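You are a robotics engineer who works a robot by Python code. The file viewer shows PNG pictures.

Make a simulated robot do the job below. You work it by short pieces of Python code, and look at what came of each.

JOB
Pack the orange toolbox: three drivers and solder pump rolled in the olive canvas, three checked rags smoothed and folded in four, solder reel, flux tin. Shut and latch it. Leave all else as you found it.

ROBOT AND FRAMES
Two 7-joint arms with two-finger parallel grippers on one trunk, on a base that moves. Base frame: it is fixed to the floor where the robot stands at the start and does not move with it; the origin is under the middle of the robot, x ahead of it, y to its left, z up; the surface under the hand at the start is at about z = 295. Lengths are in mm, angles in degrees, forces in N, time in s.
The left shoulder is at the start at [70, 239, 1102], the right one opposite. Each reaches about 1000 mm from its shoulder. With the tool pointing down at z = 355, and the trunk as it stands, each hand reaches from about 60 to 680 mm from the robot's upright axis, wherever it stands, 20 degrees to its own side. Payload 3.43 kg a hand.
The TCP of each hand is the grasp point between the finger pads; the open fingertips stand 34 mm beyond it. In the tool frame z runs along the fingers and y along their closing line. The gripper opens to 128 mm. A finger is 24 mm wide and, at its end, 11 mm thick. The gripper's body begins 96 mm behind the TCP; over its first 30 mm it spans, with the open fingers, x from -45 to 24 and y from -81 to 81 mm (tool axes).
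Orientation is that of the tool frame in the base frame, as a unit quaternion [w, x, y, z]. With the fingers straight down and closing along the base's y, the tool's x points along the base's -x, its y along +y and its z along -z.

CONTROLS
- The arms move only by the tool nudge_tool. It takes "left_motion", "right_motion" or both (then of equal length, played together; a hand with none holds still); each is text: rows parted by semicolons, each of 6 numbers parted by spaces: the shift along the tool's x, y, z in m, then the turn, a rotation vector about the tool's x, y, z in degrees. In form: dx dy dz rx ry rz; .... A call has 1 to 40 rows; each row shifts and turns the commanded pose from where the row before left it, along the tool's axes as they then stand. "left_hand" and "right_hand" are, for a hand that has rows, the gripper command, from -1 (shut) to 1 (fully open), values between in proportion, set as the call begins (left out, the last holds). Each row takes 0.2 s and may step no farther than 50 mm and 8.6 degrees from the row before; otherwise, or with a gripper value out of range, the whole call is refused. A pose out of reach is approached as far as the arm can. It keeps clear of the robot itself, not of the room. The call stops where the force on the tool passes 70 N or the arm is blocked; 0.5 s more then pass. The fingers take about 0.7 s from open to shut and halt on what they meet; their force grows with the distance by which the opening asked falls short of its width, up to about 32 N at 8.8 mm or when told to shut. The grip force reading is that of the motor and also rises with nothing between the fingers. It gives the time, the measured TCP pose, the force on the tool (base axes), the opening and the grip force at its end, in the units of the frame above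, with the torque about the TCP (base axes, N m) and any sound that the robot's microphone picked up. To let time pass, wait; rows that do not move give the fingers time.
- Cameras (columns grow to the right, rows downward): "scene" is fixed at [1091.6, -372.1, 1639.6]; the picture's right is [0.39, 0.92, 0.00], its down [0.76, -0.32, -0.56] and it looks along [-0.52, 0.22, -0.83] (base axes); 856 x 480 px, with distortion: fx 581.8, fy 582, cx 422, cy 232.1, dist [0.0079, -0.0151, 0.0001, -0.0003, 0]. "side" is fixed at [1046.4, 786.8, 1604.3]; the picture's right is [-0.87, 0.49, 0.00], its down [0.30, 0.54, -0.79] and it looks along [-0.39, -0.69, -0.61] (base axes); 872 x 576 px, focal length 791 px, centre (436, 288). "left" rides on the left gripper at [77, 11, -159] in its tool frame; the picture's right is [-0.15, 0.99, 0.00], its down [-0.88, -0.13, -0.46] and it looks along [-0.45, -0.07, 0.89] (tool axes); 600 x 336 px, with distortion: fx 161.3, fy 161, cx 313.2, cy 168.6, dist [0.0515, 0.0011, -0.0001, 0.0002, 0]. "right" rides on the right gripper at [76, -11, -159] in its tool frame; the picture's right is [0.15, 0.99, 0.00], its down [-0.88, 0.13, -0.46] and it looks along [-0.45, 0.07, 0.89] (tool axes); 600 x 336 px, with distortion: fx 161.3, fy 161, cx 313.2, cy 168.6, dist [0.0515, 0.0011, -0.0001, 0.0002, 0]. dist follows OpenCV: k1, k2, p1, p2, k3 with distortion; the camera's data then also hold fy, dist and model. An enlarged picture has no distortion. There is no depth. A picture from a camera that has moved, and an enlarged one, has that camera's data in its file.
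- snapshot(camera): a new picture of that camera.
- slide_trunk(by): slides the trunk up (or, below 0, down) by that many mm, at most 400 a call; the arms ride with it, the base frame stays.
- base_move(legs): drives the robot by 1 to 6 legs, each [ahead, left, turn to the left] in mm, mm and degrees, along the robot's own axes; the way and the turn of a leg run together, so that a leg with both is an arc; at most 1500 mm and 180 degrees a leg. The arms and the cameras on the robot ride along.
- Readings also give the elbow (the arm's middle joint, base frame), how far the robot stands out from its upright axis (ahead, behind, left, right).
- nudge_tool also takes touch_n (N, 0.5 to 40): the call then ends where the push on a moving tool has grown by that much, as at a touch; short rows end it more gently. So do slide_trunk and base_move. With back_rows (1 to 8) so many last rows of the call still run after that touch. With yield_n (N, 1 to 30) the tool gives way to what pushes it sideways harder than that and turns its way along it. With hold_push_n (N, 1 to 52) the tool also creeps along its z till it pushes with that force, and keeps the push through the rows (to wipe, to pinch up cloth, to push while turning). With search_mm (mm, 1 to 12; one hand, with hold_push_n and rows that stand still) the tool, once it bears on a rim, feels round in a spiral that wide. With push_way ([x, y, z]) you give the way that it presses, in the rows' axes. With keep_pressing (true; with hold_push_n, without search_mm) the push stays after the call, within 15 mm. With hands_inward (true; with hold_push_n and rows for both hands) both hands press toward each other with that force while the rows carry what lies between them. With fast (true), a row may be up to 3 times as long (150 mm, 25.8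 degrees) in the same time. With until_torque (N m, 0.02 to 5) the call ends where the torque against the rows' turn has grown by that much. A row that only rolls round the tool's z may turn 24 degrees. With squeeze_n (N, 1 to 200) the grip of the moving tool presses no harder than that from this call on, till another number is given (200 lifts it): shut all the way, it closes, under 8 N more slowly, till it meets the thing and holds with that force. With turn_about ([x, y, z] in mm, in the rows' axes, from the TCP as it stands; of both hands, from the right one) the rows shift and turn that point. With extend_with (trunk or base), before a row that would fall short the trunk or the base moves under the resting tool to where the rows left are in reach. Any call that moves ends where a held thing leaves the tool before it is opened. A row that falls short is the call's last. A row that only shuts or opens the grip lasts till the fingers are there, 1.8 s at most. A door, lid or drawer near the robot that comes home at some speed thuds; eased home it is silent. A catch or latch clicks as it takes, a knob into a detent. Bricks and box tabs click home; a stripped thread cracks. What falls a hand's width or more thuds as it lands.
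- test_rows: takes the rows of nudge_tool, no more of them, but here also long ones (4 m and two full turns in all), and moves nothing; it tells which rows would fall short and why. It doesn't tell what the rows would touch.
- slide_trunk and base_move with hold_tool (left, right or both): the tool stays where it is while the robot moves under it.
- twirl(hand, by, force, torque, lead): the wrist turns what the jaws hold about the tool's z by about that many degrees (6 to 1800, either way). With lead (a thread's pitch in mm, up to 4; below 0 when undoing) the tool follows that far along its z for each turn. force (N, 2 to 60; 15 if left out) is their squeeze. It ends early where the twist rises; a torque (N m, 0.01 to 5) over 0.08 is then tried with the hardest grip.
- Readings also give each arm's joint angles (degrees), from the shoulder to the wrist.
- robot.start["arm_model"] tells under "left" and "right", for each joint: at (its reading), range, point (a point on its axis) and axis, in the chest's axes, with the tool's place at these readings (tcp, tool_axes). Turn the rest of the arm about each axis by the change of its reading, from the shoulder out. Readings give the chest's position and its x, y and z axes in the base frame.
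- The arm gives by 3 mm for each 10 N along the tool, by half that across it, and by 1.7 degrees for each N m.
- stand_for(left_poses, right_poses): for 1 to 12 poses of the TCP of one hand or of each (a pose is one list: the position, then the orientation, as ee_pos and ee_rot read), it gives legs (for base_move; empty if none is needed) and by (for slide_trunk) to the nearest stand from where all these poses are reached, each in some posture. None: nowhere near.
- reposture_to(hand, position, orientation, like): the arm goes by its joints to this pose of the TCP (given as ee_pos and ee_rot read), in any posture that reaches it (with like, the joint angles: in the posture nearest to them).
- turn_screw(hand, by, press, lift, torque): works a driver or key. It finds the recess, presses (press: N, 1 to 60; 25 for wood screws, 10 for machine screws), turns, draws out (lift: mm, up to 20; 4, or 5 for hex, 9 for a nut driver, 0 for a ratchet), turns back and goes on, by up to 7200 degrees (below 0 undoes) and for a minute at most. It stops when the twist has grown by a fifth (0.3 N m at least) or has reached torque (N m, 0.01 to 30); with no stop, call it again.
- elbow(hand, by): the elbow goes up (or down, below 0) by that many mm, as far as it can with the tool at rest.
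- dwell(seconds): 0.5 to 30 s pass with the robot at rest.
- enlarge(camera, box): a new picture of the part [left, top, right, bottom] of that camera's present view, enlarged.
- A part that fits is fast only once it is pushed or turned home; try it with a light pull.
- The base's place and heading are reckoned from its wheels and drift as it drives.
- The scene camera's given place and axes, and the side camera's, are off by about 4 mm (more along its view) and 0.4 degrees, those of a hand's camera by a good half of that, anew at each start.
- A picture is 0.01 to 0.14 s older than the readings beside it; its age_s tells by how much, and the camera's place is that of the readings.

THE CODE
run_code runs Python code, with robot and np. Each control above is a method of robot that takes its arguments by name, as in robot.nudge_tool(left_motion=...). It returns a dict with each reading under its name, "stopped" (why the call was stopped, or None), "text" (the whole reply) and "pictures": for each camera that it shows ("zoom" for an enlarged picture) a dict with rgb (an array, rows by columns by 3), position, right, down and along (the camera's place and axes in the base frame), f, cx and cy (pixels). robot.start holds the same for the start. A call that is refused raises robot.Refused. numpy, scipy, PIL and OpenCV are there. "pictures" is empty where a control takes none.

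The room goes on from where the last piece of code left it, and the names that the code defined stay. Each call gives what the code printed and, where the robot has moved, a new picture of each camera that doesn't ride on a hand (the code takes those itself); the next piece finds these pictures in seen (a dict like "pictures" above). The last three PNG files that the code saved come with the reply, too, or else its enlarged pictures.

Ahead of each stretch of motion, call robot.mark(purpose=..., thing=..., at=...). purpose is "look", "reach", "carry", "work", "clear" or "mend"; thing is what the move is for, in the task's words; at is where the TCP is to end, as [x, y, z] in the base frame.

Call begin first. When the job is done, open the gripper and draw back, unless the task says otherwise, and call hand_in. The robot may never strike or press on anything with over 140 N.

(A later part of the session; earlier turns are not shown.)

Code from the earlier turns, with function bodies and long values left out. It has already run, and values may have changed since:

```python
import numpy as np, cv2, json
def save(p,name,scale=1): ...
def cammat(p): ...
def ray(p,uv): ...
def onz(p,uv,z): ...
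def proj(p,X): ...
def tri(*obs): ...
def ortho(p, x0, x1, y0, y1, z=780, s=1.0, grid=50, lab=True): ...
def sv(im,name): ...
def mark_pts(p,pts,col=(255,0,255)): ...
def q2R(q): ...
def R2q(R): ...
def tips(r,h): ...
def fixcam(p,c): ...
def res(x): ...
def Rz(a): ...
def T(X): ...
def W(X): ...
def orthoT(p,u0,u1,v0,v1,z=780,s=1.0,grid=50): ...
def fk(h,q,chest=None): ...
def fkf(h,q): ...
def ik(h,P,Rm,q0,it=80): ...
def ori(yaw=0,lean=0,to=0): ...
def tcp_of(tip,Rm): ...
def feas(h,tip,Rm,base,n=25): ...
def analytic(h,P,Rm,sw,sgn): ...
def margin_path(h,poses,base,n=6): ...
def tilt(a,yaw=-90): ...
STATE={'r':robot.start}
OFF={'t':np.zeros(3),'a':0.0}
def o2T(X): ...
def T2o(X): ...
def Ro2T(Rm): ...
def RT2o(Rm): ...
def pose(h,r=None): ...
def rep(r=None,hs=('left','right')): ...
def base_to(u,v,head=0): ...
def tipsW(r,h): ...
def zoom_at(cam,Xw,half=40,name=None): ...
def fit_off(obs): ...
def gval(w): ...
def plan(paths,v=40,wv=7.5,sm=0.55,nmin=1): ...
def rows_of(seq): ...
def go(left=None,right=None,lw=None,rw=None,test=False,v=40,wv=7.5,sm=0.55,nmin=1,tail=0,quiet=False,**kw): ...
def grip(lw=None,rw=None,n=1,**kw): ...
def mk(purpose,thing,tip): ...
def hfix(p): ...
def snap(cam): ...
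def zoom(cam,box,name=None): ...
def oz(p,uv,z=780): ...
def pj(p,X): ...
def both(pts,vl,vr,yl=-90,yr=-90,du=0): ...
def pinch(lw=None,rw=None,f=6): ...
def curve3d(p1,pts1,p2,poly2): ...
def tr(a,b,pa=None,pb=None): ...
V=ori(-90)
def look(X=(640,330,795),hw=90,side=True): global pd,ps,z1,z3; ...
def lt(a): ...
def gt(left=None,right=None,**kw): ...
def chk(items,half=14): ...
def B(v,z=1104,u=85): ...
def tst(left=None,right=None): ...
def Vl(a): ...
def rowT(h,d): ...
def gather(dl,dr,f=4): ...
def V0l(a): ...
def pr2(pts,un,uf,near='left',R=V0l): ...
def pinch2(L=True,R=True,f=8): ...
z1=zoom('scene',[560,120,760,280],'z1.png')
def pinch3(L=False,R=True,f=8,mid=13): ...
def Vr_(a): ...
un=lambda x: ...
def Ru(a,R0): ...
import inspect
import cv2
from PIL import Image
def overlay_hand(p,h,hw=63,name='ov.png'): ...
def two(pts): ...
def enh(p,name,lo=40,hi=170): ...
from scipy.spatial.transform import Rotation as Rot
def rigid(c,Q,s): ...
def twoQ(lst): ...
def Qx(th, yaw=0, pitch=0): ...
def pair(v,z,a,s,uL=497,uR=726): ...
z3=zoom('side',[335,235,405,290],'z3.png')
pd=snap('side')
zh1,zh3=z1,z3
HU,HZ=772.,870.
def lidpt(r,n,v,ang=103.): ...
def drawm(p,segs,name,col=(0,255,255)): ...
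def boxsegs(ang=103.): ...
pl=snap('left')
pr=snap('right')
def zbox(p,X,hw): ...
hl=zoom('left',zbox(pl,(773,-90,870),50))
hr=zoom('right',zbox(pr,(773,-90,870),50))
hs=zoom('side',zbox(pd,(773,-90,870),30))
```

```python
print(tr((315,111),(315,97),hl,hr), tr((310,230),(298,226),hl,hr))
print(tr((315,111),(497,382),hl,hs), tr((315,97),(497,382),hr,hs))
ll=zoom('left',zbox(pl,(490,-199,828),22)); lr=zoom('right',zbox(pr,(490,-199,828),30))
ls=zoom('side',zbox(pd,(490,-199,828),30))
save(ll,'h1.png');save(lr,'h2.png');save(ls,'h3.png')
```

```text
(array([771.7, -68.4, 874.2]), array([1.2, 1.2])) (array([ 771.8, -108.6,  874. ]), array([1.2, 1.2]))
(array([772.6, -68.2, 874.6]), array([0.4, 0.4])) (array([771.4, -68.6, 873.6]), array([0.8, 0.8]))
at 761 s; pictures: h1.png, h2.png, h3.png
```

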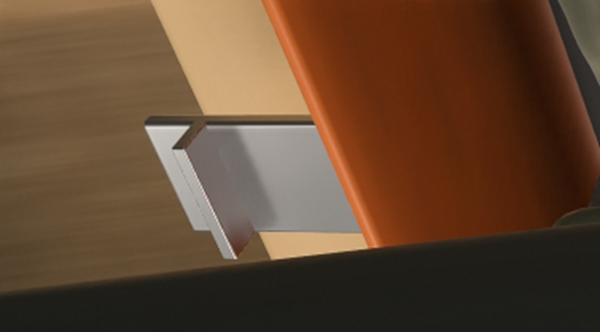

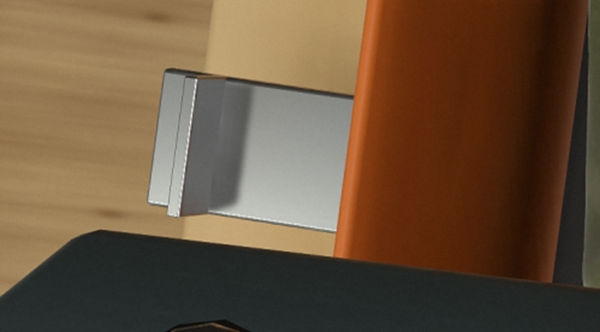

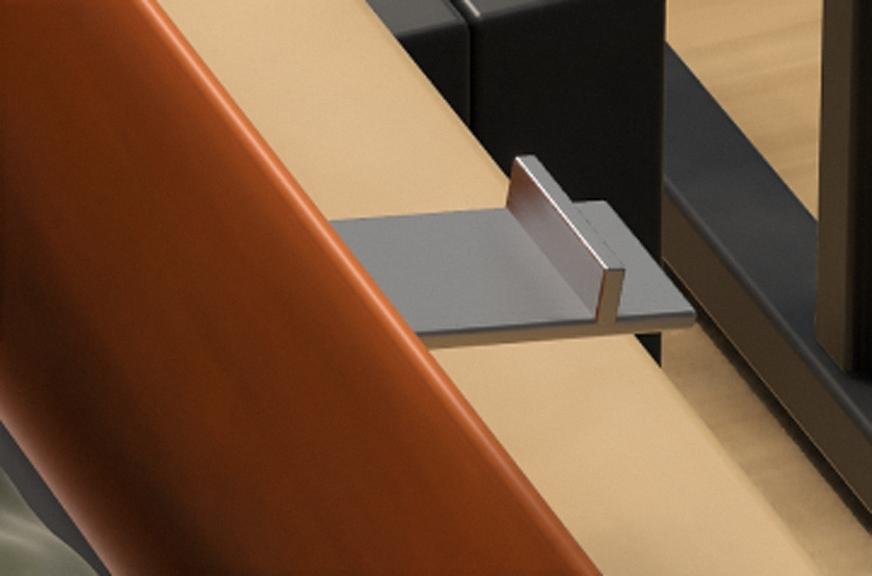

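```python
for n,a,b,p,q in [('tip+',(166,70),(696,317),lr,ls),('tip-',(148,204),(606,201),lr,ls),('rib top+',(191,77),(616,268),lr,ls),('rib top-',(173,216),(526,156),lr,ls),('rib root+',(225,79),(597,321),lr,ls),('tip+ L',(146,122),(696,317),ll,ls)]:
    print(n,tr(a,b,p,q))
def onplane_v(p,uv,v):
    a=oz(p,uv,800.);b=oz(p,uv,900.);t=(v-a[1])/(b[1]-a[1]);return a+t*(b-a)
print('edge',np.round(onplane_v(ls,(418,335),-184.5),1),np.round(onplane_v(ls,(597,321),-184.5),1),np.round(onplane_v(ls,(696,317),-184.5),1))

# hand model (tool axes, measured from the tip; z negative = behind the tips)
def handpts(h,w):
    P=[]
    def box(x0,x1,y0,y1,z0,z1,st=6):
        xs=np.linspace(x0,x1,max(2,int((x1-x0)/st)+1));ys=np.linspace(y0,y1,max(2,int((y1-y0)/st)+1));zs=np.linspace(z0,z1,max(2,int((z1-z0)/st)+1))
        G=np.array(np.meshgrid(xs,ys,zs,indexing='ij')).reshape(3,-1).T
        m=(np.isin(G[:,0],[xs[0],xs[-1]]))|(np.isin(G[:,1],[ys[0],ys[-1]]))|(np.isin(G[:,2],[zs[0],zs[-1]]))
        P.append(G[m])
    for s in (1,-1):
        a,b=sorted([s*w/2,s*(w/2+11)]);box(-12,12,a,b,-15,0)
        a,b=sorted([s*w/2,s*(w/2+15)]);box(-12,12,a,b,-45,-15)
        a,b=sorted([s*w/2,s*(w/2+19)]);box(-12,12,a,b,-132,-45)
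    box(-25,25,-65,65,-172,-130); box(-46,-24,-18,18,-170,-130)
    cy=11 if h=='left' else -11
    box(58,102,cy-20,cy+20,-222,-182); box(30,70,cy-8,cy+8,-215,-190)
    t=np.linspace(0,2*np.pi,24,endpoint=False)
    for z in np.arange(-215,-170,8): P.append(np.c_[38*np.cos(t),38*np.sin(t),np.full(24,z)])
    for z in np.arange(-320,-215,8): P.append(np.c_[50*np.cos(t),50*np.sin(t),np.full(24,z)])
    return np.vstack(P)
def dbox(Q,lo,hi):
    d=np.maximum(np.array(lo)-Q,Q-np.array(hi)); return np.linalg.norm(np.maximum(d,0),axis=1)+np.minimum(d.max(1),0)
HU,HZ=773.,871.5
def clear(h,tip,R,w,ang=103.,inside=False):
    Q=np.array(tip)+handpts(h,w)@R.T
    a=np.radians(ang); er=np.array([-np.cos(a),0,np.sin(a)]); en=np.array([np.sin(a),0,np.cos(a)])
    D=Q-np.array([HU,0,HZ]); Lq=np.c_[D@er,Q[:,1],D@en]
    dl=dbox(Lq,(1,-379,-1),(254,-18,30)).min()
    if inside:
        db=min(dbox(Q,(520,-379,780),(525,-18,871)).min(),dbox(Q,(767,-379,780),(772,-18,871)).min(),dbox(Q,(520,-379,780),(772,-373,871)).min(),dbox(Q,(520,-23,780),(772,-18,871)).min())
    else: db=dbox(Q,(520,-379,780),(772,-18,871)).min()
    dt=dbox(Q,(444,-394,750),(1200,1100,780)).min()
    return round(dl,1),round(db,1),round(dt,1)
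cR=np.array([828.3,-328.8,802.5])
for flip in (0,180):
  for az in (-90,-80,-70,-60,-50):
    for lean in (30,35,40,45,50,55):
        R=ori(az+flip,lean,az)
        d=(802.5-782.5-12*np.sin(np.radians(lean)))/np.cos(np.radians(lean))
        tip=cR+R[:,2]*d
        c=clear('right',tip,R,68)
        if min(c[:2])>3: print(flip,az,lean,'bite',round(d,1),c,'wrist',np.round(tip-270*R[:,2]))
```

```text
tip+ (array([ 462.3, -182.2,  827.6]), array([0.5, 0.5]))
tip- (array([ 462.5, -209.3,  828.3]), array([0.3, 0.3]))
rib top+ (array([ 473.4, -181.8,  837.8]), array([0.4, 0.4]))
rib top- (array([ 473.3, -209.3,  837.8]), array([0.4, 0.4]))
rib root+ (array([ 475.5, -182.2,  830.5]), array([0.5, 0.5]))
tip+ L (array([ 462.1, -184.2,  825.6]), array([0.4, 0.4]))
edge [ 498.8 -184.5  832.7] [ 475.  -184.5  828.6] [ 461.7 -184.5  825.7]
0 -90 50 bite 16.8 (np.float64(6.0), np.float64(3.3), np.float64(2.5)) wrist [ 828. -523.  965.]
0 -90 55 bite 17.7 (np.float64(12.4), np.float64(3.3), np.float64(2.5)) wrist [ 828. -535.  947.]
0 -80 50 bite 16.8 (np.float64(8.1), np.float64(6.5), np.float64(2.5)) wrist [ 862. -520.  965.]
0 -80 55 bite 17.7 (np.float64(14.2), np.float64(6.5), np.float64(2.5)) wrist [ 864. -532.  947.]
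0 -70 50 bite 16.8 (np.float64(12.0), np.float64(7.0), np.float64(2.5)) wrist [ 895. -511.  965.]
0 -70 55 bite 17.7 (np.float64(18.1), np.float64(6.7), np.float64(2.5)) wrist [ 899. -523.  947.]
0 -60 50 bite 16.8 (np.float64(16.4), np.float64(7.0), np.float64(2.5)) wrist [ 925. -497.  965.]
0 -60 55 bite 17.7 (np.float64(22.5), np.float64(6.6), np.float64(2.5)) wrist [ 932. -508.  947.]
0 -50 45 bite 16.3 (np.float64(4.6), np.float64(9.0), np.float64(2.5)) wrist [ 944. -466.  982.]
0 -50 50 bite 16.8 (np.float64(21.0), np.float64(8.6), np.float64(2.5)) wrist [ 953. -477.  965.]
0 -50 55 bite 17.7 (np.float64(27.4), np.float64(8.1), np.float64(2.5)) wrist [ 961. -487.  947.]
180 -90 50 bite 16.8 (np.float64(6.0), np.float64(3.3), np.float64(2.5)) wrist [ 828. -523.  965.]
180 -90 55 bite 17.7 (np.float64(12.4), np.float64(3.3), np.float64(2.5)) wrist [ 828. -535.  947.]
180 -80 50 bite 16.8 (np.float64(8.1), np.float64(6.5), np.float64(2.5)) wrist [ 862. -520.  965.]
180 -80 55 bite 17.7 (np.float64(14.2), np.float64(6.5), np.float64(2.5)) wrist [ 864. -532.  947.]
180 -70 45 bite 16.3 (np.float64(5.7), np.float64(7.0), np.float64(2.5)) wrist [ 890. -497.  982.]
180 -70 50 bite 16.8 (np.float64(12.0), np.float64(7.0), np.float64(2.5)) wrist [ 895. -511.  965.]
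180 -70 55 bite 17.7 (np.float64(18.1), np.float64(6.7), np.float64(2.5)) wrist [ 899. -523.  947.]
180 -60 40 bite 16.0 (np.float64(5.6), np.float64(7.6), np.float64(2.5)) wrist [ 910. -470.  997.]
180 -60 45 bite 16.3 (np.float64(11.1), np.float64(7.3), np.float64(2.5)) wrist [ 918. -484.  982.]
180 -60 50 bite 16.8 (np.float64(16.9), np.float64(7.0), np.float64(2.5)) wrist [ 925. -497.  965.]
180 -60 55 bite 17.7 (np.float64(22.5), np.float64(6.6), np.float64(2.5)) wrist [ 932. -508.  947.]
180 -50 35 bite 16.0 (np.float64(6.7), np.float64(9.6), np.float64(2.5)) wrist [ 922. -440. 1011.]
180 -50 40 bite 16.0 (np.float64(12.2), np.float64(9.3), np.float64(2.5)) wrist [ 933. -454.  997.]
180 -50 45 bite 16.3 (np.float64(17.3), np.float64(9.0), np.float64(2.5)) wrist [ 944. -466.  982.]
180 -50 50 bite 16.8 (np.float64(22.5), np.float64(8.6), np.float64(2.5)) wrist [ 953. -477.  965.]
180 -50 55 bite 17.7 (np.float64(27.4), np.float64(8.1), np.float64(2.5)) wrist [ 961. -487.  947.]
at 761 s; pictures: none, as the robot has not moved
```

```python
def reelpose(az,lean,c=cR,zf=780.):
    R=ori(az,lean,az); d=(22.5-2.5-12*np.sin(np.radians(lean)))/np.cos(np.radians(lean))
    return np.array(c)+R[:,2]*d,R
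tp,Rp=reelpose(-72,52)
def pc(c,az,lean=52): return reelpose(az,lean,c)
reel_path=[pose('right'),(np.array([680,-430,930.]),ori(-80,45,-80)),(np.array([830,-430,850.]),Rp),(tp-Rp[:,2]*60,Rp),(tp,Rp),(tp+np.array([5,-110,20]),Rp),pc((740,-440,900),-110),pc((690,-400,920),-160),pc((675,-326,900),-215),pc((675,-326,817),-215)]
print(clear('right',*pc((675,-326,817),-215),66,inside=True))
def hpose(ang,lean=10,flip=1):
    a=np.radians(ang); er=np.array([-np.cos(a),0,np.sin(a)]); en=np.array([np.sin(a),0,np.cos(a)])
    z=np.cos(np.radians(lean))*np.array([0,1.,0])-np.sin(np.radians(lean))*en
    x=-flip*(np.cos(np.radians(lean))*en+np.sin(np.radians(lean))*np.array([0,1.,0]))
    R=np.c_[x,np.cross(z,x),z]
    return np.array([HU,-226,HZ])+127.5*er+54*en,R
for fl in (1,-1):
    print('flip',fl,[clear('right',*hpose(a,14,fl),30,a) for a in (103,50,0)])
for bv in (-100,-150,-200,-250):
  for bz in (1104,1030):
    o=margin_path('right',reel_path[1:],B(bv,bz,80))
    print(bv,bz,'reel',o)
    for fl in (1,-1):
        print('   lid',fl,margin_path('right',[hpose(a,14,fl) for a in (103,80,55,30,0)],B(bv,bz,80)))
```

```text
(np.float64(78.4), np.float64(-1.0), np.float64(17.0))
flip 1 [(np.float64(12.4), np.float64(88.6), np.float64(125.4)), (np.float64(12.4), np.float64(88.0), np.float64(168.1)), (np.float64(12.4), np.float64(42.9), np.float64(96.5))]
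flip -1 [(np.float64(10.8), np.float64(88.6), np.float64(125.4)), (np.float64(10.8), np.float64(88.0), np.float64(178.7)), (np.float64(10.8), np.float64(41.3), np.float64(132.3))]
-100 1104 reel [32, -99, -99, -99, -99, -99, -99, -99, -99]
   lid 1 [-99, 11, 9, 4, 6]
   lid -1 [-99, 23, 39, 51, 40]
-100 1030 reel [-99, -99, -99, 0, -99, -99, -99, -99, -99]
   lid 1 [-99, 3, -99, -99, -99]
   lid -1 [-99, 24, 38, 51, 38]
-150 1104 reel [-99, -99, -99, 0, -99, -99, -99, -99, -99]
   lid 1 [-99, 12, 11, 8, 9]
   lid -1 [-99, 29, 44, 52, 38]
-150 1030 reel [32, -99, -99, -99, -99, -99, -99, -99, -99]
   lid 1 [-99, 12, 11, 7, 7]
   lid -1 [-99, 30, 44, 51, 35]
-200 1104 reel [40, -99, -99, -99, -99, -99, -99, -99, -99]
   lid 1 [-99, 15, 11, 11, 11]
   lid -1 [-99, 34, 49, 51, 36]
-200 1030 reel [36, -99, 0, -99, -99, -99, -99, -99, -99]
   lid 1 [-99, 13, 13, 10, 12]
   lid -1 [-99, 35, 49, 50, 34]
-250 1104 reel [-99, 0, 0, -99, 7, -99, -99, -99, -99]
   lid 1 [-99, 16, 13, 13, 16]
   lid -1 [-99, 38, 54, 50, 36]
-250 1030 reel [39, 16, 20, 30, 18, 42, 7, 22, 16]
   lid 1 [-99, 17, 14, 14, 15]
   lid -1 [-99, 39, 53, 49, 33]
at 761 s; pictures: none, as the robot has not moved
```

```python
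b0=B(-200,1104,85); print(b0)
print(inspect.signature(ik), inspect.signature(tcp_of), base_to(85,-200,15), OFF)
print(T(np.array([110.6,177.1,0])), T(np.array([114.1,174.0,1103.6])))
```

```text
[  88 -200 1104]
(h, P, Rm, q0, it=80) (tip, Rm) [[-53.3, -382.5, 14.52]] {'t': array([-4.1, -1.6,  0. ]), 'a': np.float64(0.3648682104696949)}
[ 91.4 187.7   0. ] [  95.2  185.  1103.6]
at 761 s; pictures: none, as the robot has not moved
```

```python
def mp(h,poses,bv,bz=1104,bu=85,head=0):
    b=np.array(B(bv,bz,bu),float); Q=Rot.from_euler('z',-head,degrees=True).as_matrix()
    PP=[(b+Q@(np.array(t,float)-b),Q@R) for t,R in poses]
    return margin_path(h,PP,b)
tp,Rp=reelpose(-74,52)
print(clear('right',tp,Rp,68))
reel_path=[(np.array([680,-430,930.]),ori(-80,45,-80)),(np.array([810,-440,860.]),Rp),(tp-Rp[:,2]*60,Rp),(tp,Rp),(tp+np.array([5,-110,20]),Rp),pc((740,-440,900),-110),pc((690,-400,920),-160),pc((675,-322,900),-215),pc((675,-322,817),-215)]
tin_path=[(np.array([600,-100,930.]),V),(np.array([580,-325,920.]),V),(np.array([580,-325,798.]),V)]
for head in (0,12,20):
  for bv in (-150,-200,-250):
    for bz in (1104,1040):
        print(head,bv,bz,'reel',mp('right',reel_path,bv,bz,85,head),'lid',mp('right',[hpose(a,9,-1) for a in (103,80,55,30,0)],bv,bz,85,head),'tin',mp('left',tin_path,bv,bz,85,head))
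print([clear('right',*hpose(a,9,-1),30,a) for a in (103,50,0)])
```

```text
(np.float64(12.6), np.float64(6.7), np.float64(2.5))
0 -150 1104 reel [36, 13, -99, -99, -99, -99, -99, -99, -99] lid [23, 39, 51, 49, 38] tin [33, 16, 16]
0 -150 1040 reel [-99, -99, -99, -99, -99, -99, -99, -99, -99] lid [27, 40, 51, 48, 35] tin [34, 16, 16]
0 -200 1104 reel [-99, -99, -99, -99, 7, -99, -99, -99, -99] lid [29, 44, 56, 48, 36] tin [29, 23, 22]
0 -200 1040 reel [37, 19, 22, 31, 16, 44, 6, 20, 15] lid [32, 45, 56, 46, 34] tin [33, 23, 22]
0 -250 1104 reel [44, 27, 27, 35, 23, 42, 6, 18, 13] lid [31, 48, 57, 47, 36] tin [27, 29, 28]
0 -250 1040 reel [41, 25, 27, 34, 24, 41, 6, 19, 17] lid [36, 49, 57, 46, 33] tin [30, 29, 29]
12 -150 1104 reel [35, 23, 28, 35, 22, 42, 1, 7, 8] lid [35, 45, 54, 40, 30] tin [31, 3, 3]
12 -150 1040 reel [31, 20, 26, 34, 21, 41, 1, 6, 7] lid [37, 45, 53, 39, 27] tin [31, 3, 2]
12 -200 1104 reel [40, 28, 33, 39, 28, 37, -99, 11, 10] lid [40, 50, 52, 38, 28] tin [36, 9, 9]
12 -200 1040 reel [35, 25, 31, 37, 26, 37, -99, 11, 11] lid [42, 51, 51, 37, 25] tin [33, 10, 9]
12 -250 1104 reel [40, 33, 37, 43, 33, 33, -99, 13, 11] lid [45, 55, 51, 37, 27] tin [35, 16, 15]
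12 -250 1040 reel [40, 31, 35, 41, 31, 33, -99, 16, 12] lid [47, 55, 50, 36, 24] tin [32, 16, 16]
20 -150 1104 reel [36, 24, 31, 38, 25, 38, -99, 0, -99] lid [38, 47, 49, 35, 26] tin [22, -99, -99]
20 -150 1040 reel [28, 21, 28, 36, 23, 38, -99, 0, 1] lid [40, 47, 48, 34, 23] tin [22, -99, -99]
20 -200 1104 reel [40, 30, 36, 42, 31, 33, -99, 5, 5] lid [44, 53, 46, 33, 23] tin [28, 1, 1]
20 -200 1040 reel [33, 26, 32, 39, 28, 33, -99, 5, 6] lid [46, 53, 45, 31, 20] tin [28, 1, 0]
20 -250 1104 reel [36, 35, 39, 45, 36, 29, -99, 9, 6] lid [49, 57, 45, 32, 22] tin [34, 7, 7]
20 -250 1040 reel [37, 32, 37, 43, 34, 29, -99, 10, 9] lid [51, 58, 44, 30, 19] tin [33, 7, 7]
[(np.float64(-1.1), np.float64(80.9), np.float64(128.6)), (np.float64(-1.1), np.float64(80.3), np.float64(171.3)), (np.float64(-1.1), np.float64(29.4), np.float64(120.4))]
at 761 s; pictures: none, as the robot has not moved
```

```python
mk('reach','flux tin',(795,130.5,784))
gt(left=[((700,30,925),V,40),((790,126,850),V,40),((795,130.5,815),V,20)],lw=76)
zl=zoom('left',[255,100,375,200],'zl.png')
look((795,130,810),70,side=True)
c=pj(zl,(795,130.5,800.7)); print(c)
```

```text
["left joints allow a turn about the tool's z of: [130.0, -200.0]"]
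t 763.0 stopped None
  left tip [794.8 131.3 814.8] z [-0.0, 0.0, -1.0] w 75.6 gf 0.0 F [ 0.3 -0.2  0.5] q [91, 0, -95, 58, 93, -86, -33] elb [ 583.  399. 1108.]
[[293.  165.3]]
at 763 s; pictures: scene, side, zl.png, z1.png, z3.png
```

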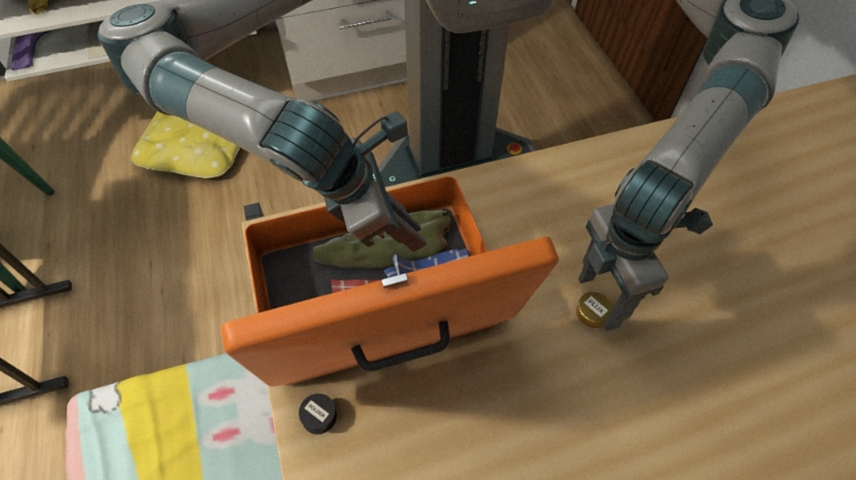

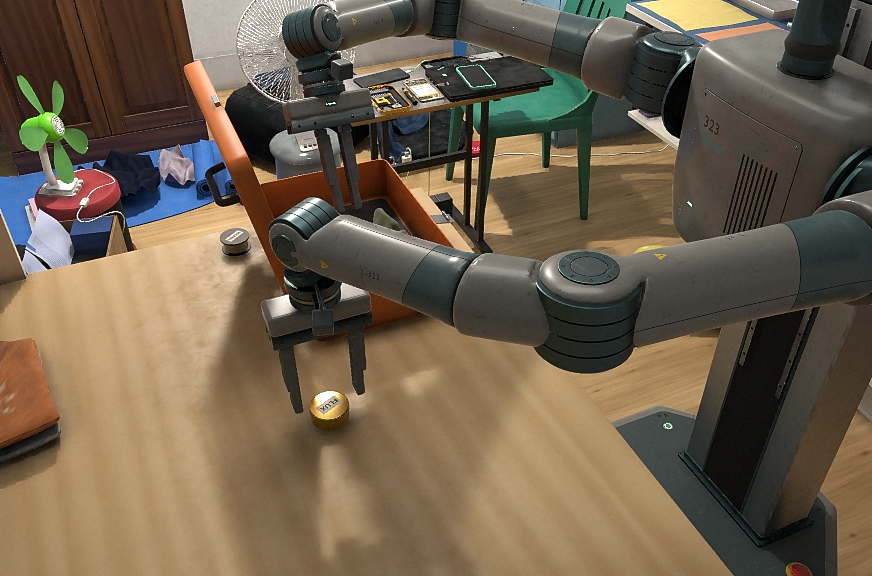

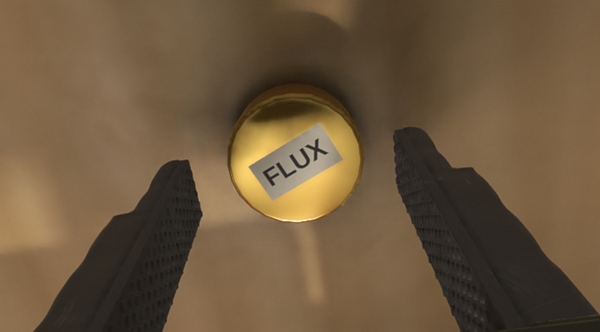

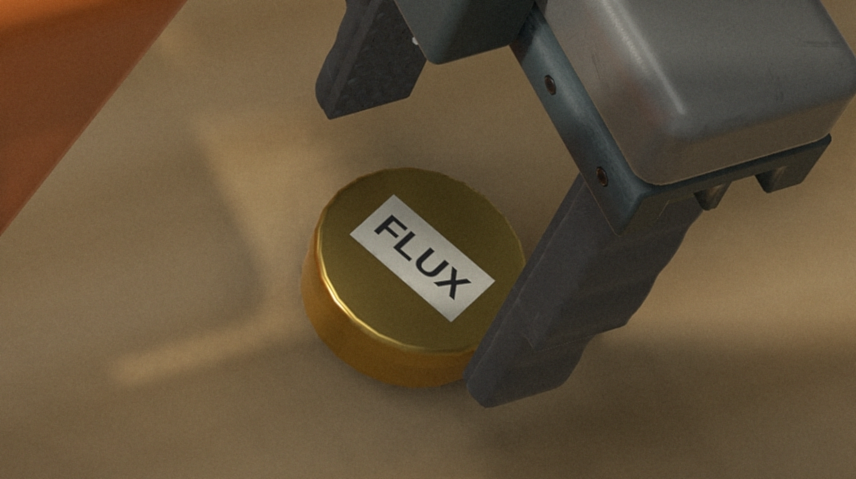

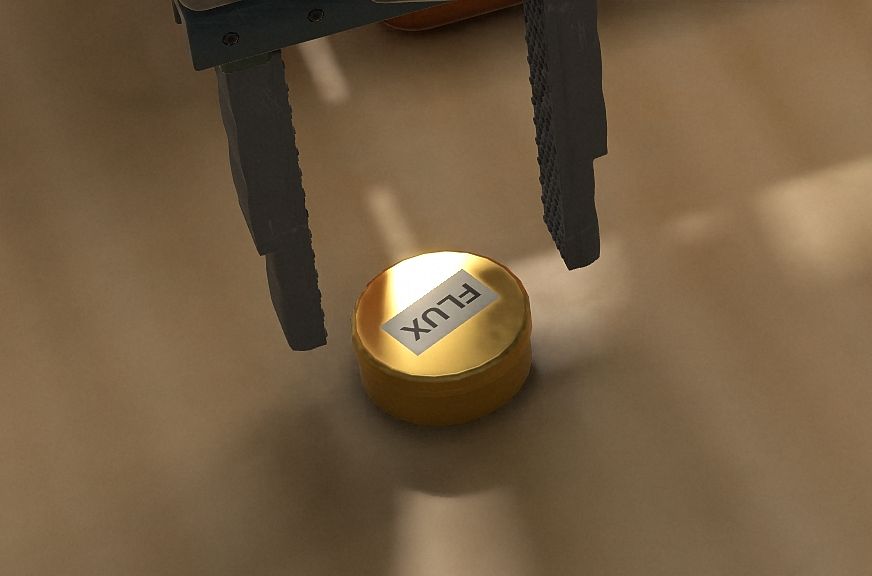

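```python
gt(left=[((795.5,131,784),V,16)])
grip(lw=0,n=1,squeeze_n=18)
w=STATE['r']['left_gripper_width']; assert 48<w<60, w
mk('carry','flux tin',(610,230,930))
gt(left=[((793,133,820),V,20),((700,190,910),V,35),((610,230,930),V,35)])
print(base_to(85,-200,6))
```

```text
["left joints allow a turn about the tool's z of: [130.0, -200.0]"]
t 764.1 stopped None
  left tip [795.2 130.5 783.7] z [-0.0, 0.0, -1.0] w 75.6 gf 0.1 F [0.2 0.2 0.8] q [88, 0, -95, 58, 91, -85, -33] elb [ 582.  397. 1088.]
["left joints allow a turn about the tool's z of: [130.0, -200.0]"]
t 765.7 stopped None
  left tip [795.1 130.8 784. ] z [-0.0, -0.0, -1.0] w 54.4 gf 19.1 F [ 0.5 -0.2  0. ] q [88, 0, -95, 58, 91, -84, -32] elb [ 582.  398. 1088.]
["left joints allow a turn about the tool's z of: [170.0, -180.0]"]
t 768.4 stopped None
  left tip [609.7 230.9 928.9] z [0.0, 0.0, -1.0] w 54.4 gf 18.8 F [ 0.3 -0.7 -0.5] q [102, 23, -89, 110, 101, -91, -4] elb [ 551.  566. 1187.]
[[-23.1, -385.5, 5.52]]
at 768 s; pictures: scene, side
```

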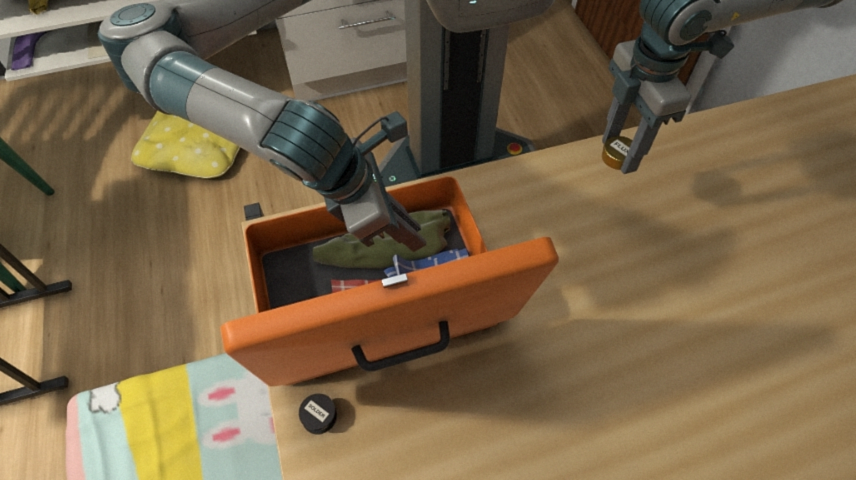

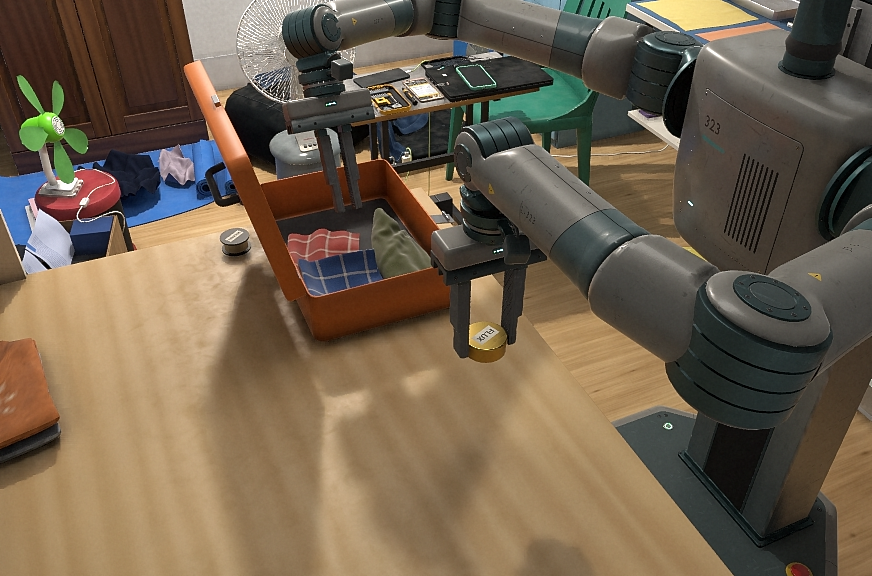

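```python
ps=snap('scene')
print([np.round(oz(ps,a,0)) for a in [(70,285),(65,382),(52,192)]])
mk('reach','solder reel',(828,-316,792))
r=robot.base_move(legs=base_to(85,-200,6)); STATE['r']=r
print(r['stopped']); rep(); print([l for l in r['text'].split('\n') if 'robot x' in l or 'chest pos' in l or 'sound' in l or 'stands' in l])
CK=chk([('scene','left'),('side','left'),('scene','right'),('side','right')])
```

```text
[array([  -92., -1077.,     0.]), array([  244., -1081.,     0.]), array([ -514., -1151.,     0.])]
None
t 771.3 stopped None
  left tip [ 600.1 -108.9  929.2] z [0.0, 0.0, -1.0] w 54.4 gf 18.5 F [ 0.8 -0.5 -0.3] q [102, 23, -89, 110, 102, -91, -4] elb [ 511.  219. 1187.]
  right tip [ 695.7 -459.9  936.2] z [-0.04, 0.45, -0.89] w 16.2 gf 0.1 F [ 0.8  0.2 -0.1] q [95, 64, -85, 99, -65, 82, -53] elb [ 433. -778. 1127.]
['robot x, y, heading: [59.5, -204.3, -0.5]', 'stands out: [650.0, 300.0, 440.0, 680.0]', 'chest position: [68.5, -211.2, 1103.9]']
scene left [[217.0, 75.0], [177.0, -3.0], [437.0, 3.0], [396.0, -74.0], [420.0, 476.0], [463.0, 561.0], [646.0, 400.0], [690.0, 483.0]]
side left [[636.0, 166.0], [734.0, 138.0], [747.0, 279.0], [845.0, 250.0], [144.0, 305.0], [42.0, 334.0], [249.0, 422.0], [147.0, 452.0]]
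scene right [[322.0, 245.0], [301.0, 142.0], [526.0, 103.0], [504.0, -0.0], [353.0, 401.0], [374.0, 509.0], [560.0, 258.0], [583.0, 365.0]]
side right [[487.0, 287.0], [576.0, 267.0], [540.0, 275.0], [630.0, 254.0], [355.0, 317.0], [264.0, 338.0], [406.0, 305.0], [315.0, 326.0]]
at 771 s; pictures: scene, side, c2.png, c3.png, c4.png
```

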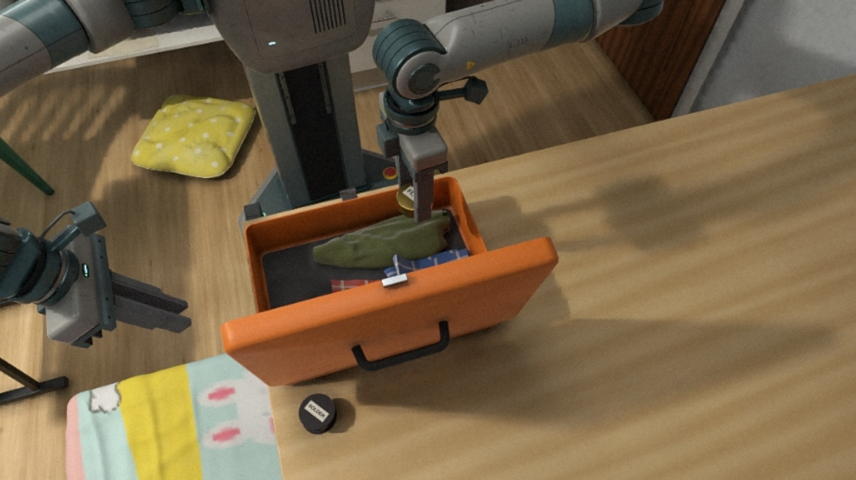

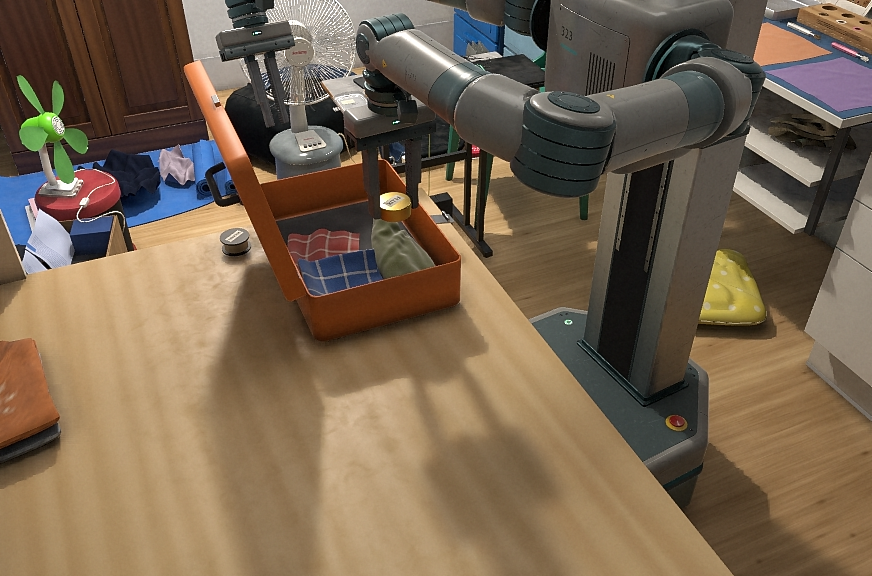

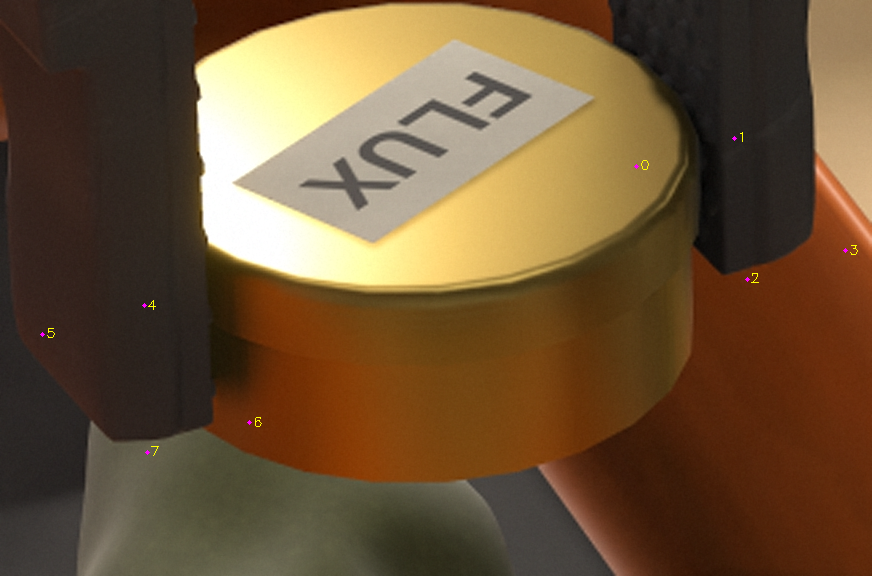

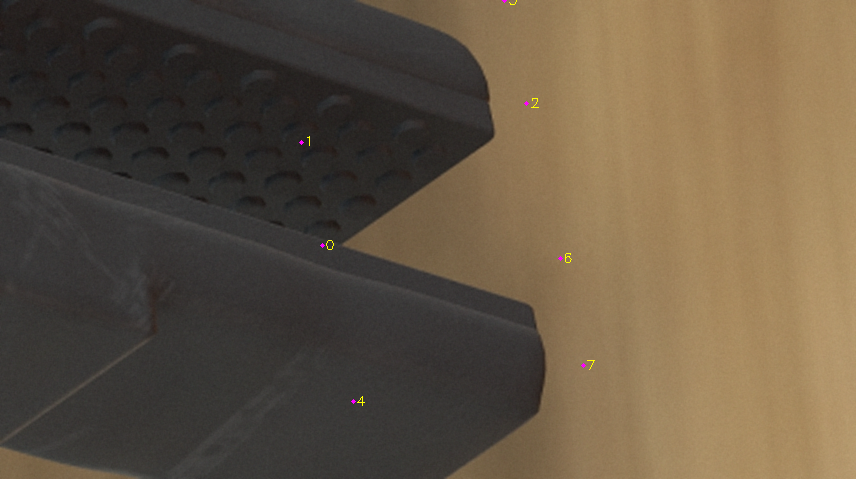

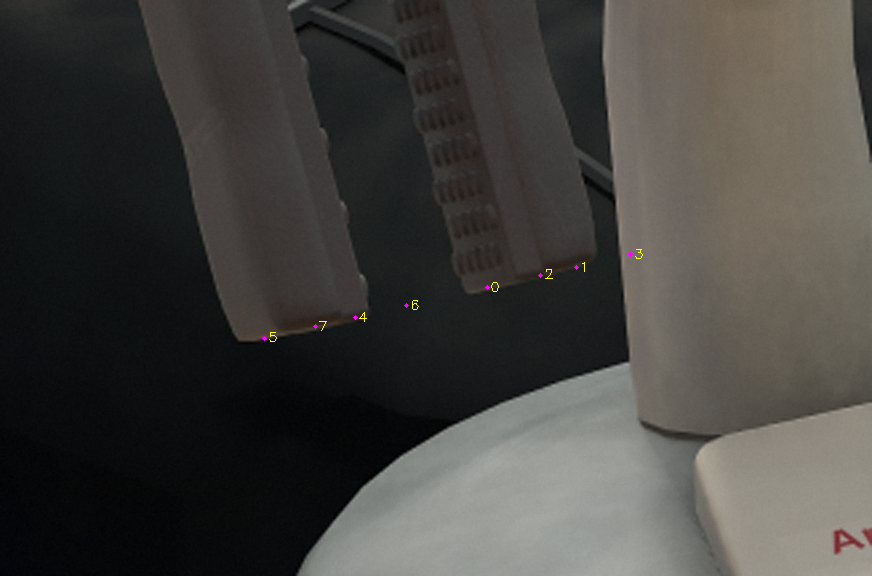

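```python
r=STATE['r']; tl=tips(r,'left'); trr=tips(r,'right')
fit_off([(CK[2],trr[2],(494,133)),(CK[2],trr[6],(529,303)),(CK[3],trr[2],(512,283)),(CK[3],trr[6],(368,312)),(CK[3],trr[0],(466,294)),(CK[1],tl[2],(724,273)),(CK[1],tl[6],(213,425))])
print(OFF); rep()
CK=chk([('scene','left'),('scene','right'),('side','left')])
```

```text
[-2.06, -4.9, 0.45] [ 1.1  0.6  0.9 -0.8 -0.2 -1.3  1.  -1.1 -1.1 -1.1 -0.9  0.   0.4 -0.8]
{'t': array([-2.1, -4.9,  0. ]), 'a': np.float64(0.4465821018002559)}
t 771.3 stopped None
  left tip [ 602.6 -111.1  929.2] z [0.0, 0.0, -1.0] w 54.4 gf 18.5 F [ 0.8 -0.5 -0.3] q [102, 23, -89, 110, 102, -91, -4] elb [ 513.  217. 1187.]
  right tip [ 698.7 -462.   936.2] z [-0.04, 0.45, -0.89] w 16.2 gf 0.1 F [ 0.8  0.2 -0.1] q [95, 64, -85, 99, -65, 82, -53] elb [ 437. -781. 1127.]
scene left [[218.0, 84.0], [178.0, 6.0], [438.0, 11.0], [397.0, -66.0], [422.0, 487.0], [465.0, 571.0], [649.0, 409.0], [693.0, 493.0]]
scene right [[315.0, 237.0], [295.0, 132.0], [520.0, 94.0], [498.0, -10.0], [346.0, 393.0], [368.0, 501.0], [554.0, 249.0], [577.0, 357.0]]
side left [[636.0, 176.0], [734.0, 149.0], [747.0, 289.0], [845.0, 261.0], [144.0, 316.0], [43.0, 345.0], [250.0, 433.0], [147.0, 462.0]]
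at 771 s; pictures: c1.png, c2.png, c3.png
```

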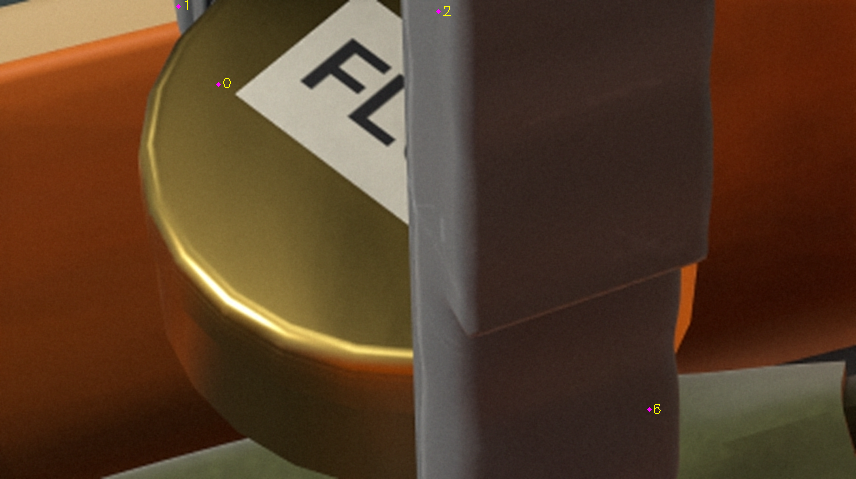

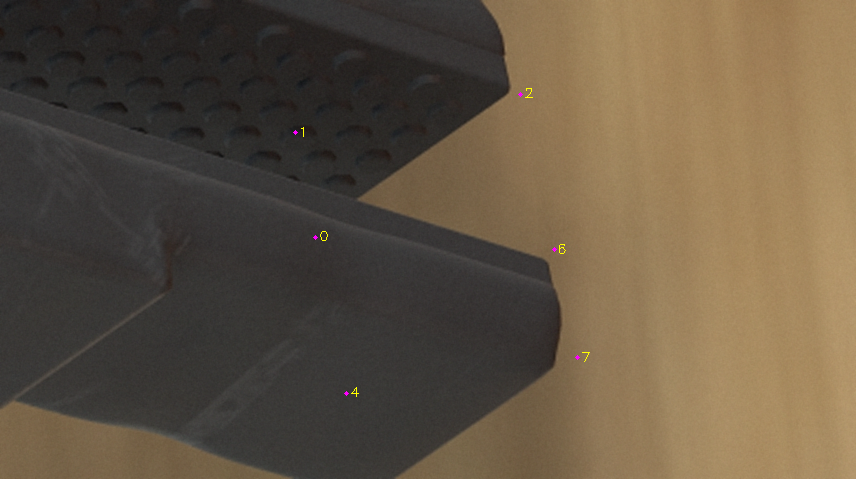

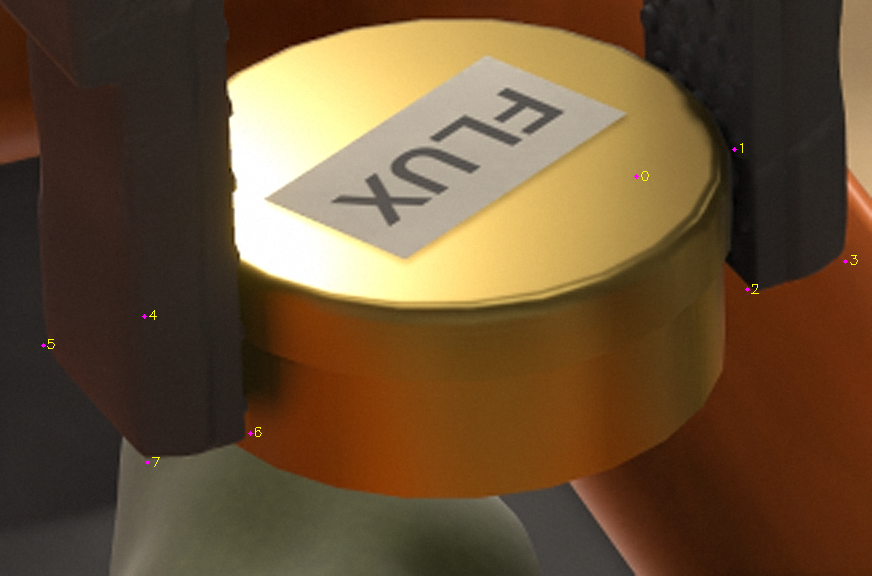

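```python
from scipy.spatial.transform import Slerp
def pathclear(h,P,w,ang=103.,inside=False,n=8):
    out=[]
    for (a,Ra),(b,Rb) in zip(P[:-1],P[1:]):
        S=Slerp([0,1],Rot.from_matrix([Ra,Rb]))
        c=np.array([clear(h,np.array(a)*(1-t)+np.array(b)*t,S(t).as_matrix(),w,ang,inside) for t in np.linspace(0,1,n)])
        out.append(tuple(float(x) for x in c.min(0)))
    return out
tp,Rp=reelpose(-72,52)
P=[pose('right'),((790,-455,890),ori(-74,45,-74)),(tp-Rp[:,2]*110+np.array([0,0,-8]),Rp),(tp-Rp[:,2]*55,Rp),(tp,Rp)]
print(pathclear('right',P,68)); print(np.round(tp,1))
mk('reach','solder reel',tp)
gt(right=[(P[1][0],P[1][1],35),(tuple(P[2][0]),Rp,30),(tuple(P[3][0]),Rp,18)],
   left=[((600,-30,930),V,35),((600,40,930),V,30),((600,60,930),V,18)],rw=68)
look((828,-345,820),80,side=True)
zr=zoom('right',[245,80,385,200],'zr.png')
print(pj(zr,(828.3,-328.8,804.4)))
```

```text
[(57.5, 76.6, 116.3), (26.9, 42.2, 62.2), (13.4, 20.3, 36.4), (13.3, 6.9, 2.5)]
[ 824.1 -316.   792. ]
["left joints allow a turn about the tool's z of: [140.0, -200.0]", "right joints allow a turn about the tool's z of: [290.0, -80.0]"]
t 774.8 stopped None
  left tip [600.2  60.5 929.5] z [0.0, -0.0, -1.0] w 54.4 gf 19.2 F [ 0.1  0.  -0.4] q [101, 44, -88, 114, 100, -95, -25] elb [ 421.  349. 1165.]
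  right tip [ 837.4 -356.7  826.3] z [-0.24, 0.75, -0.62] w 67.6 gf 0.0 F [-1.1  0.4  0.2] q [78, 34, -78, 43, -49, 90, -96] elb [ 566. -610. 1030.]
[[294.3 175.6]]
at 775 s; pictures: scene, side, z1.png, z3.png, zr.png
```

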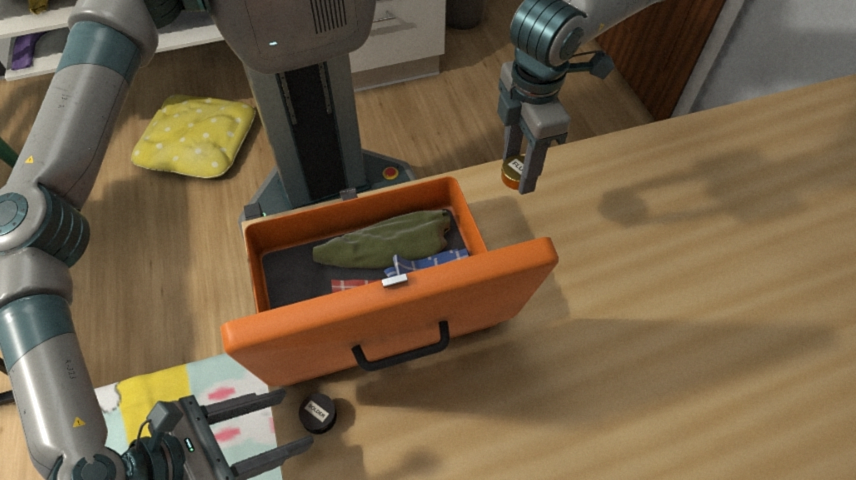

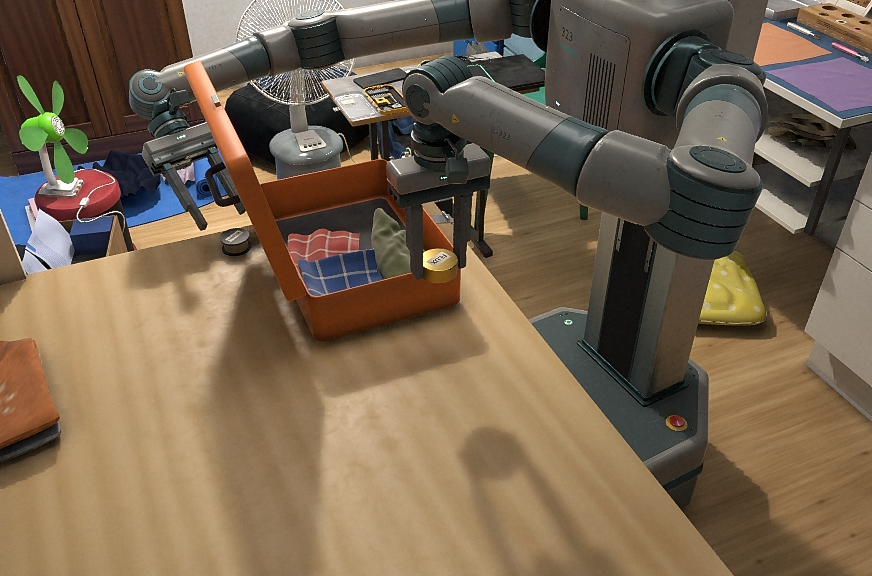

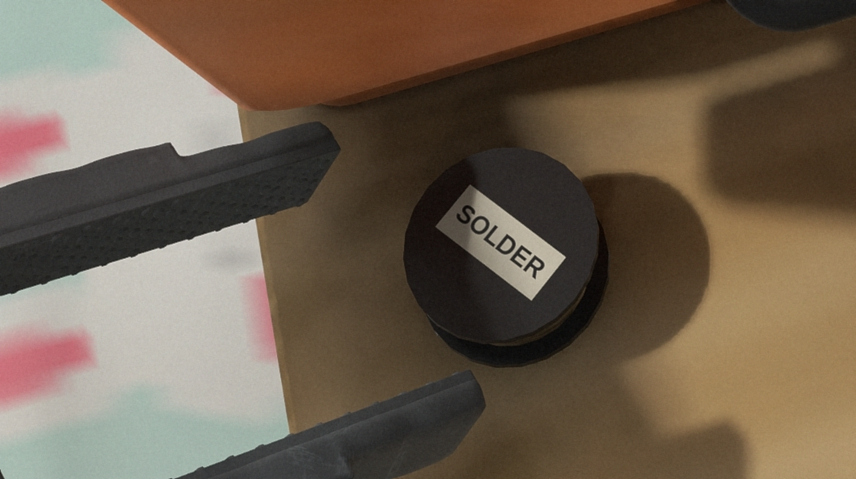

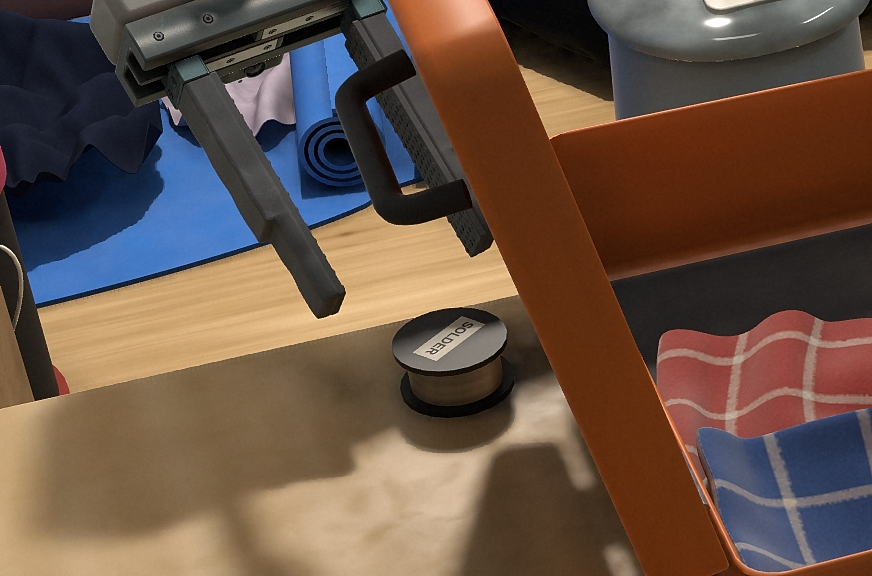

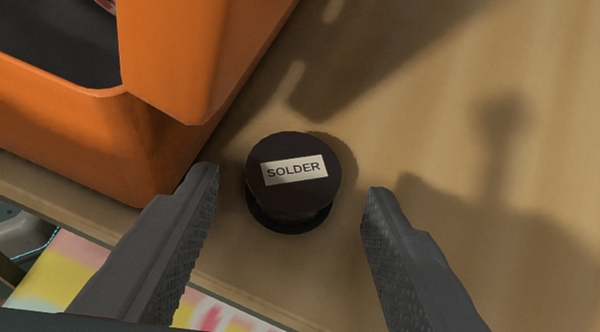

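```python
tp2=tp+np.array([0,1,0])
gt(right=[(tuple(tp2),Rp,12)],touch_n=8)
look((828,-345,810),60,side=True)
zr=zoom('right',[245,100,385,210],'zr.png')
```

```text
["right joints allow a turn about the tool's z of: [290.0, -80.0]"]
t 777.6 stopped None
  right tip [ 824.  -314.6  792.1] z [-0.24, 0.75, -0.61] w 67.6 gf 0.0 F [ 0.5 -1.   0.2] q [75, 34, -80, 49, -48, 83, -94] elb [ 563. -607. 1011.]
at 778 s; pictures: scene, side, z1.png, z3.png, zr.png
```

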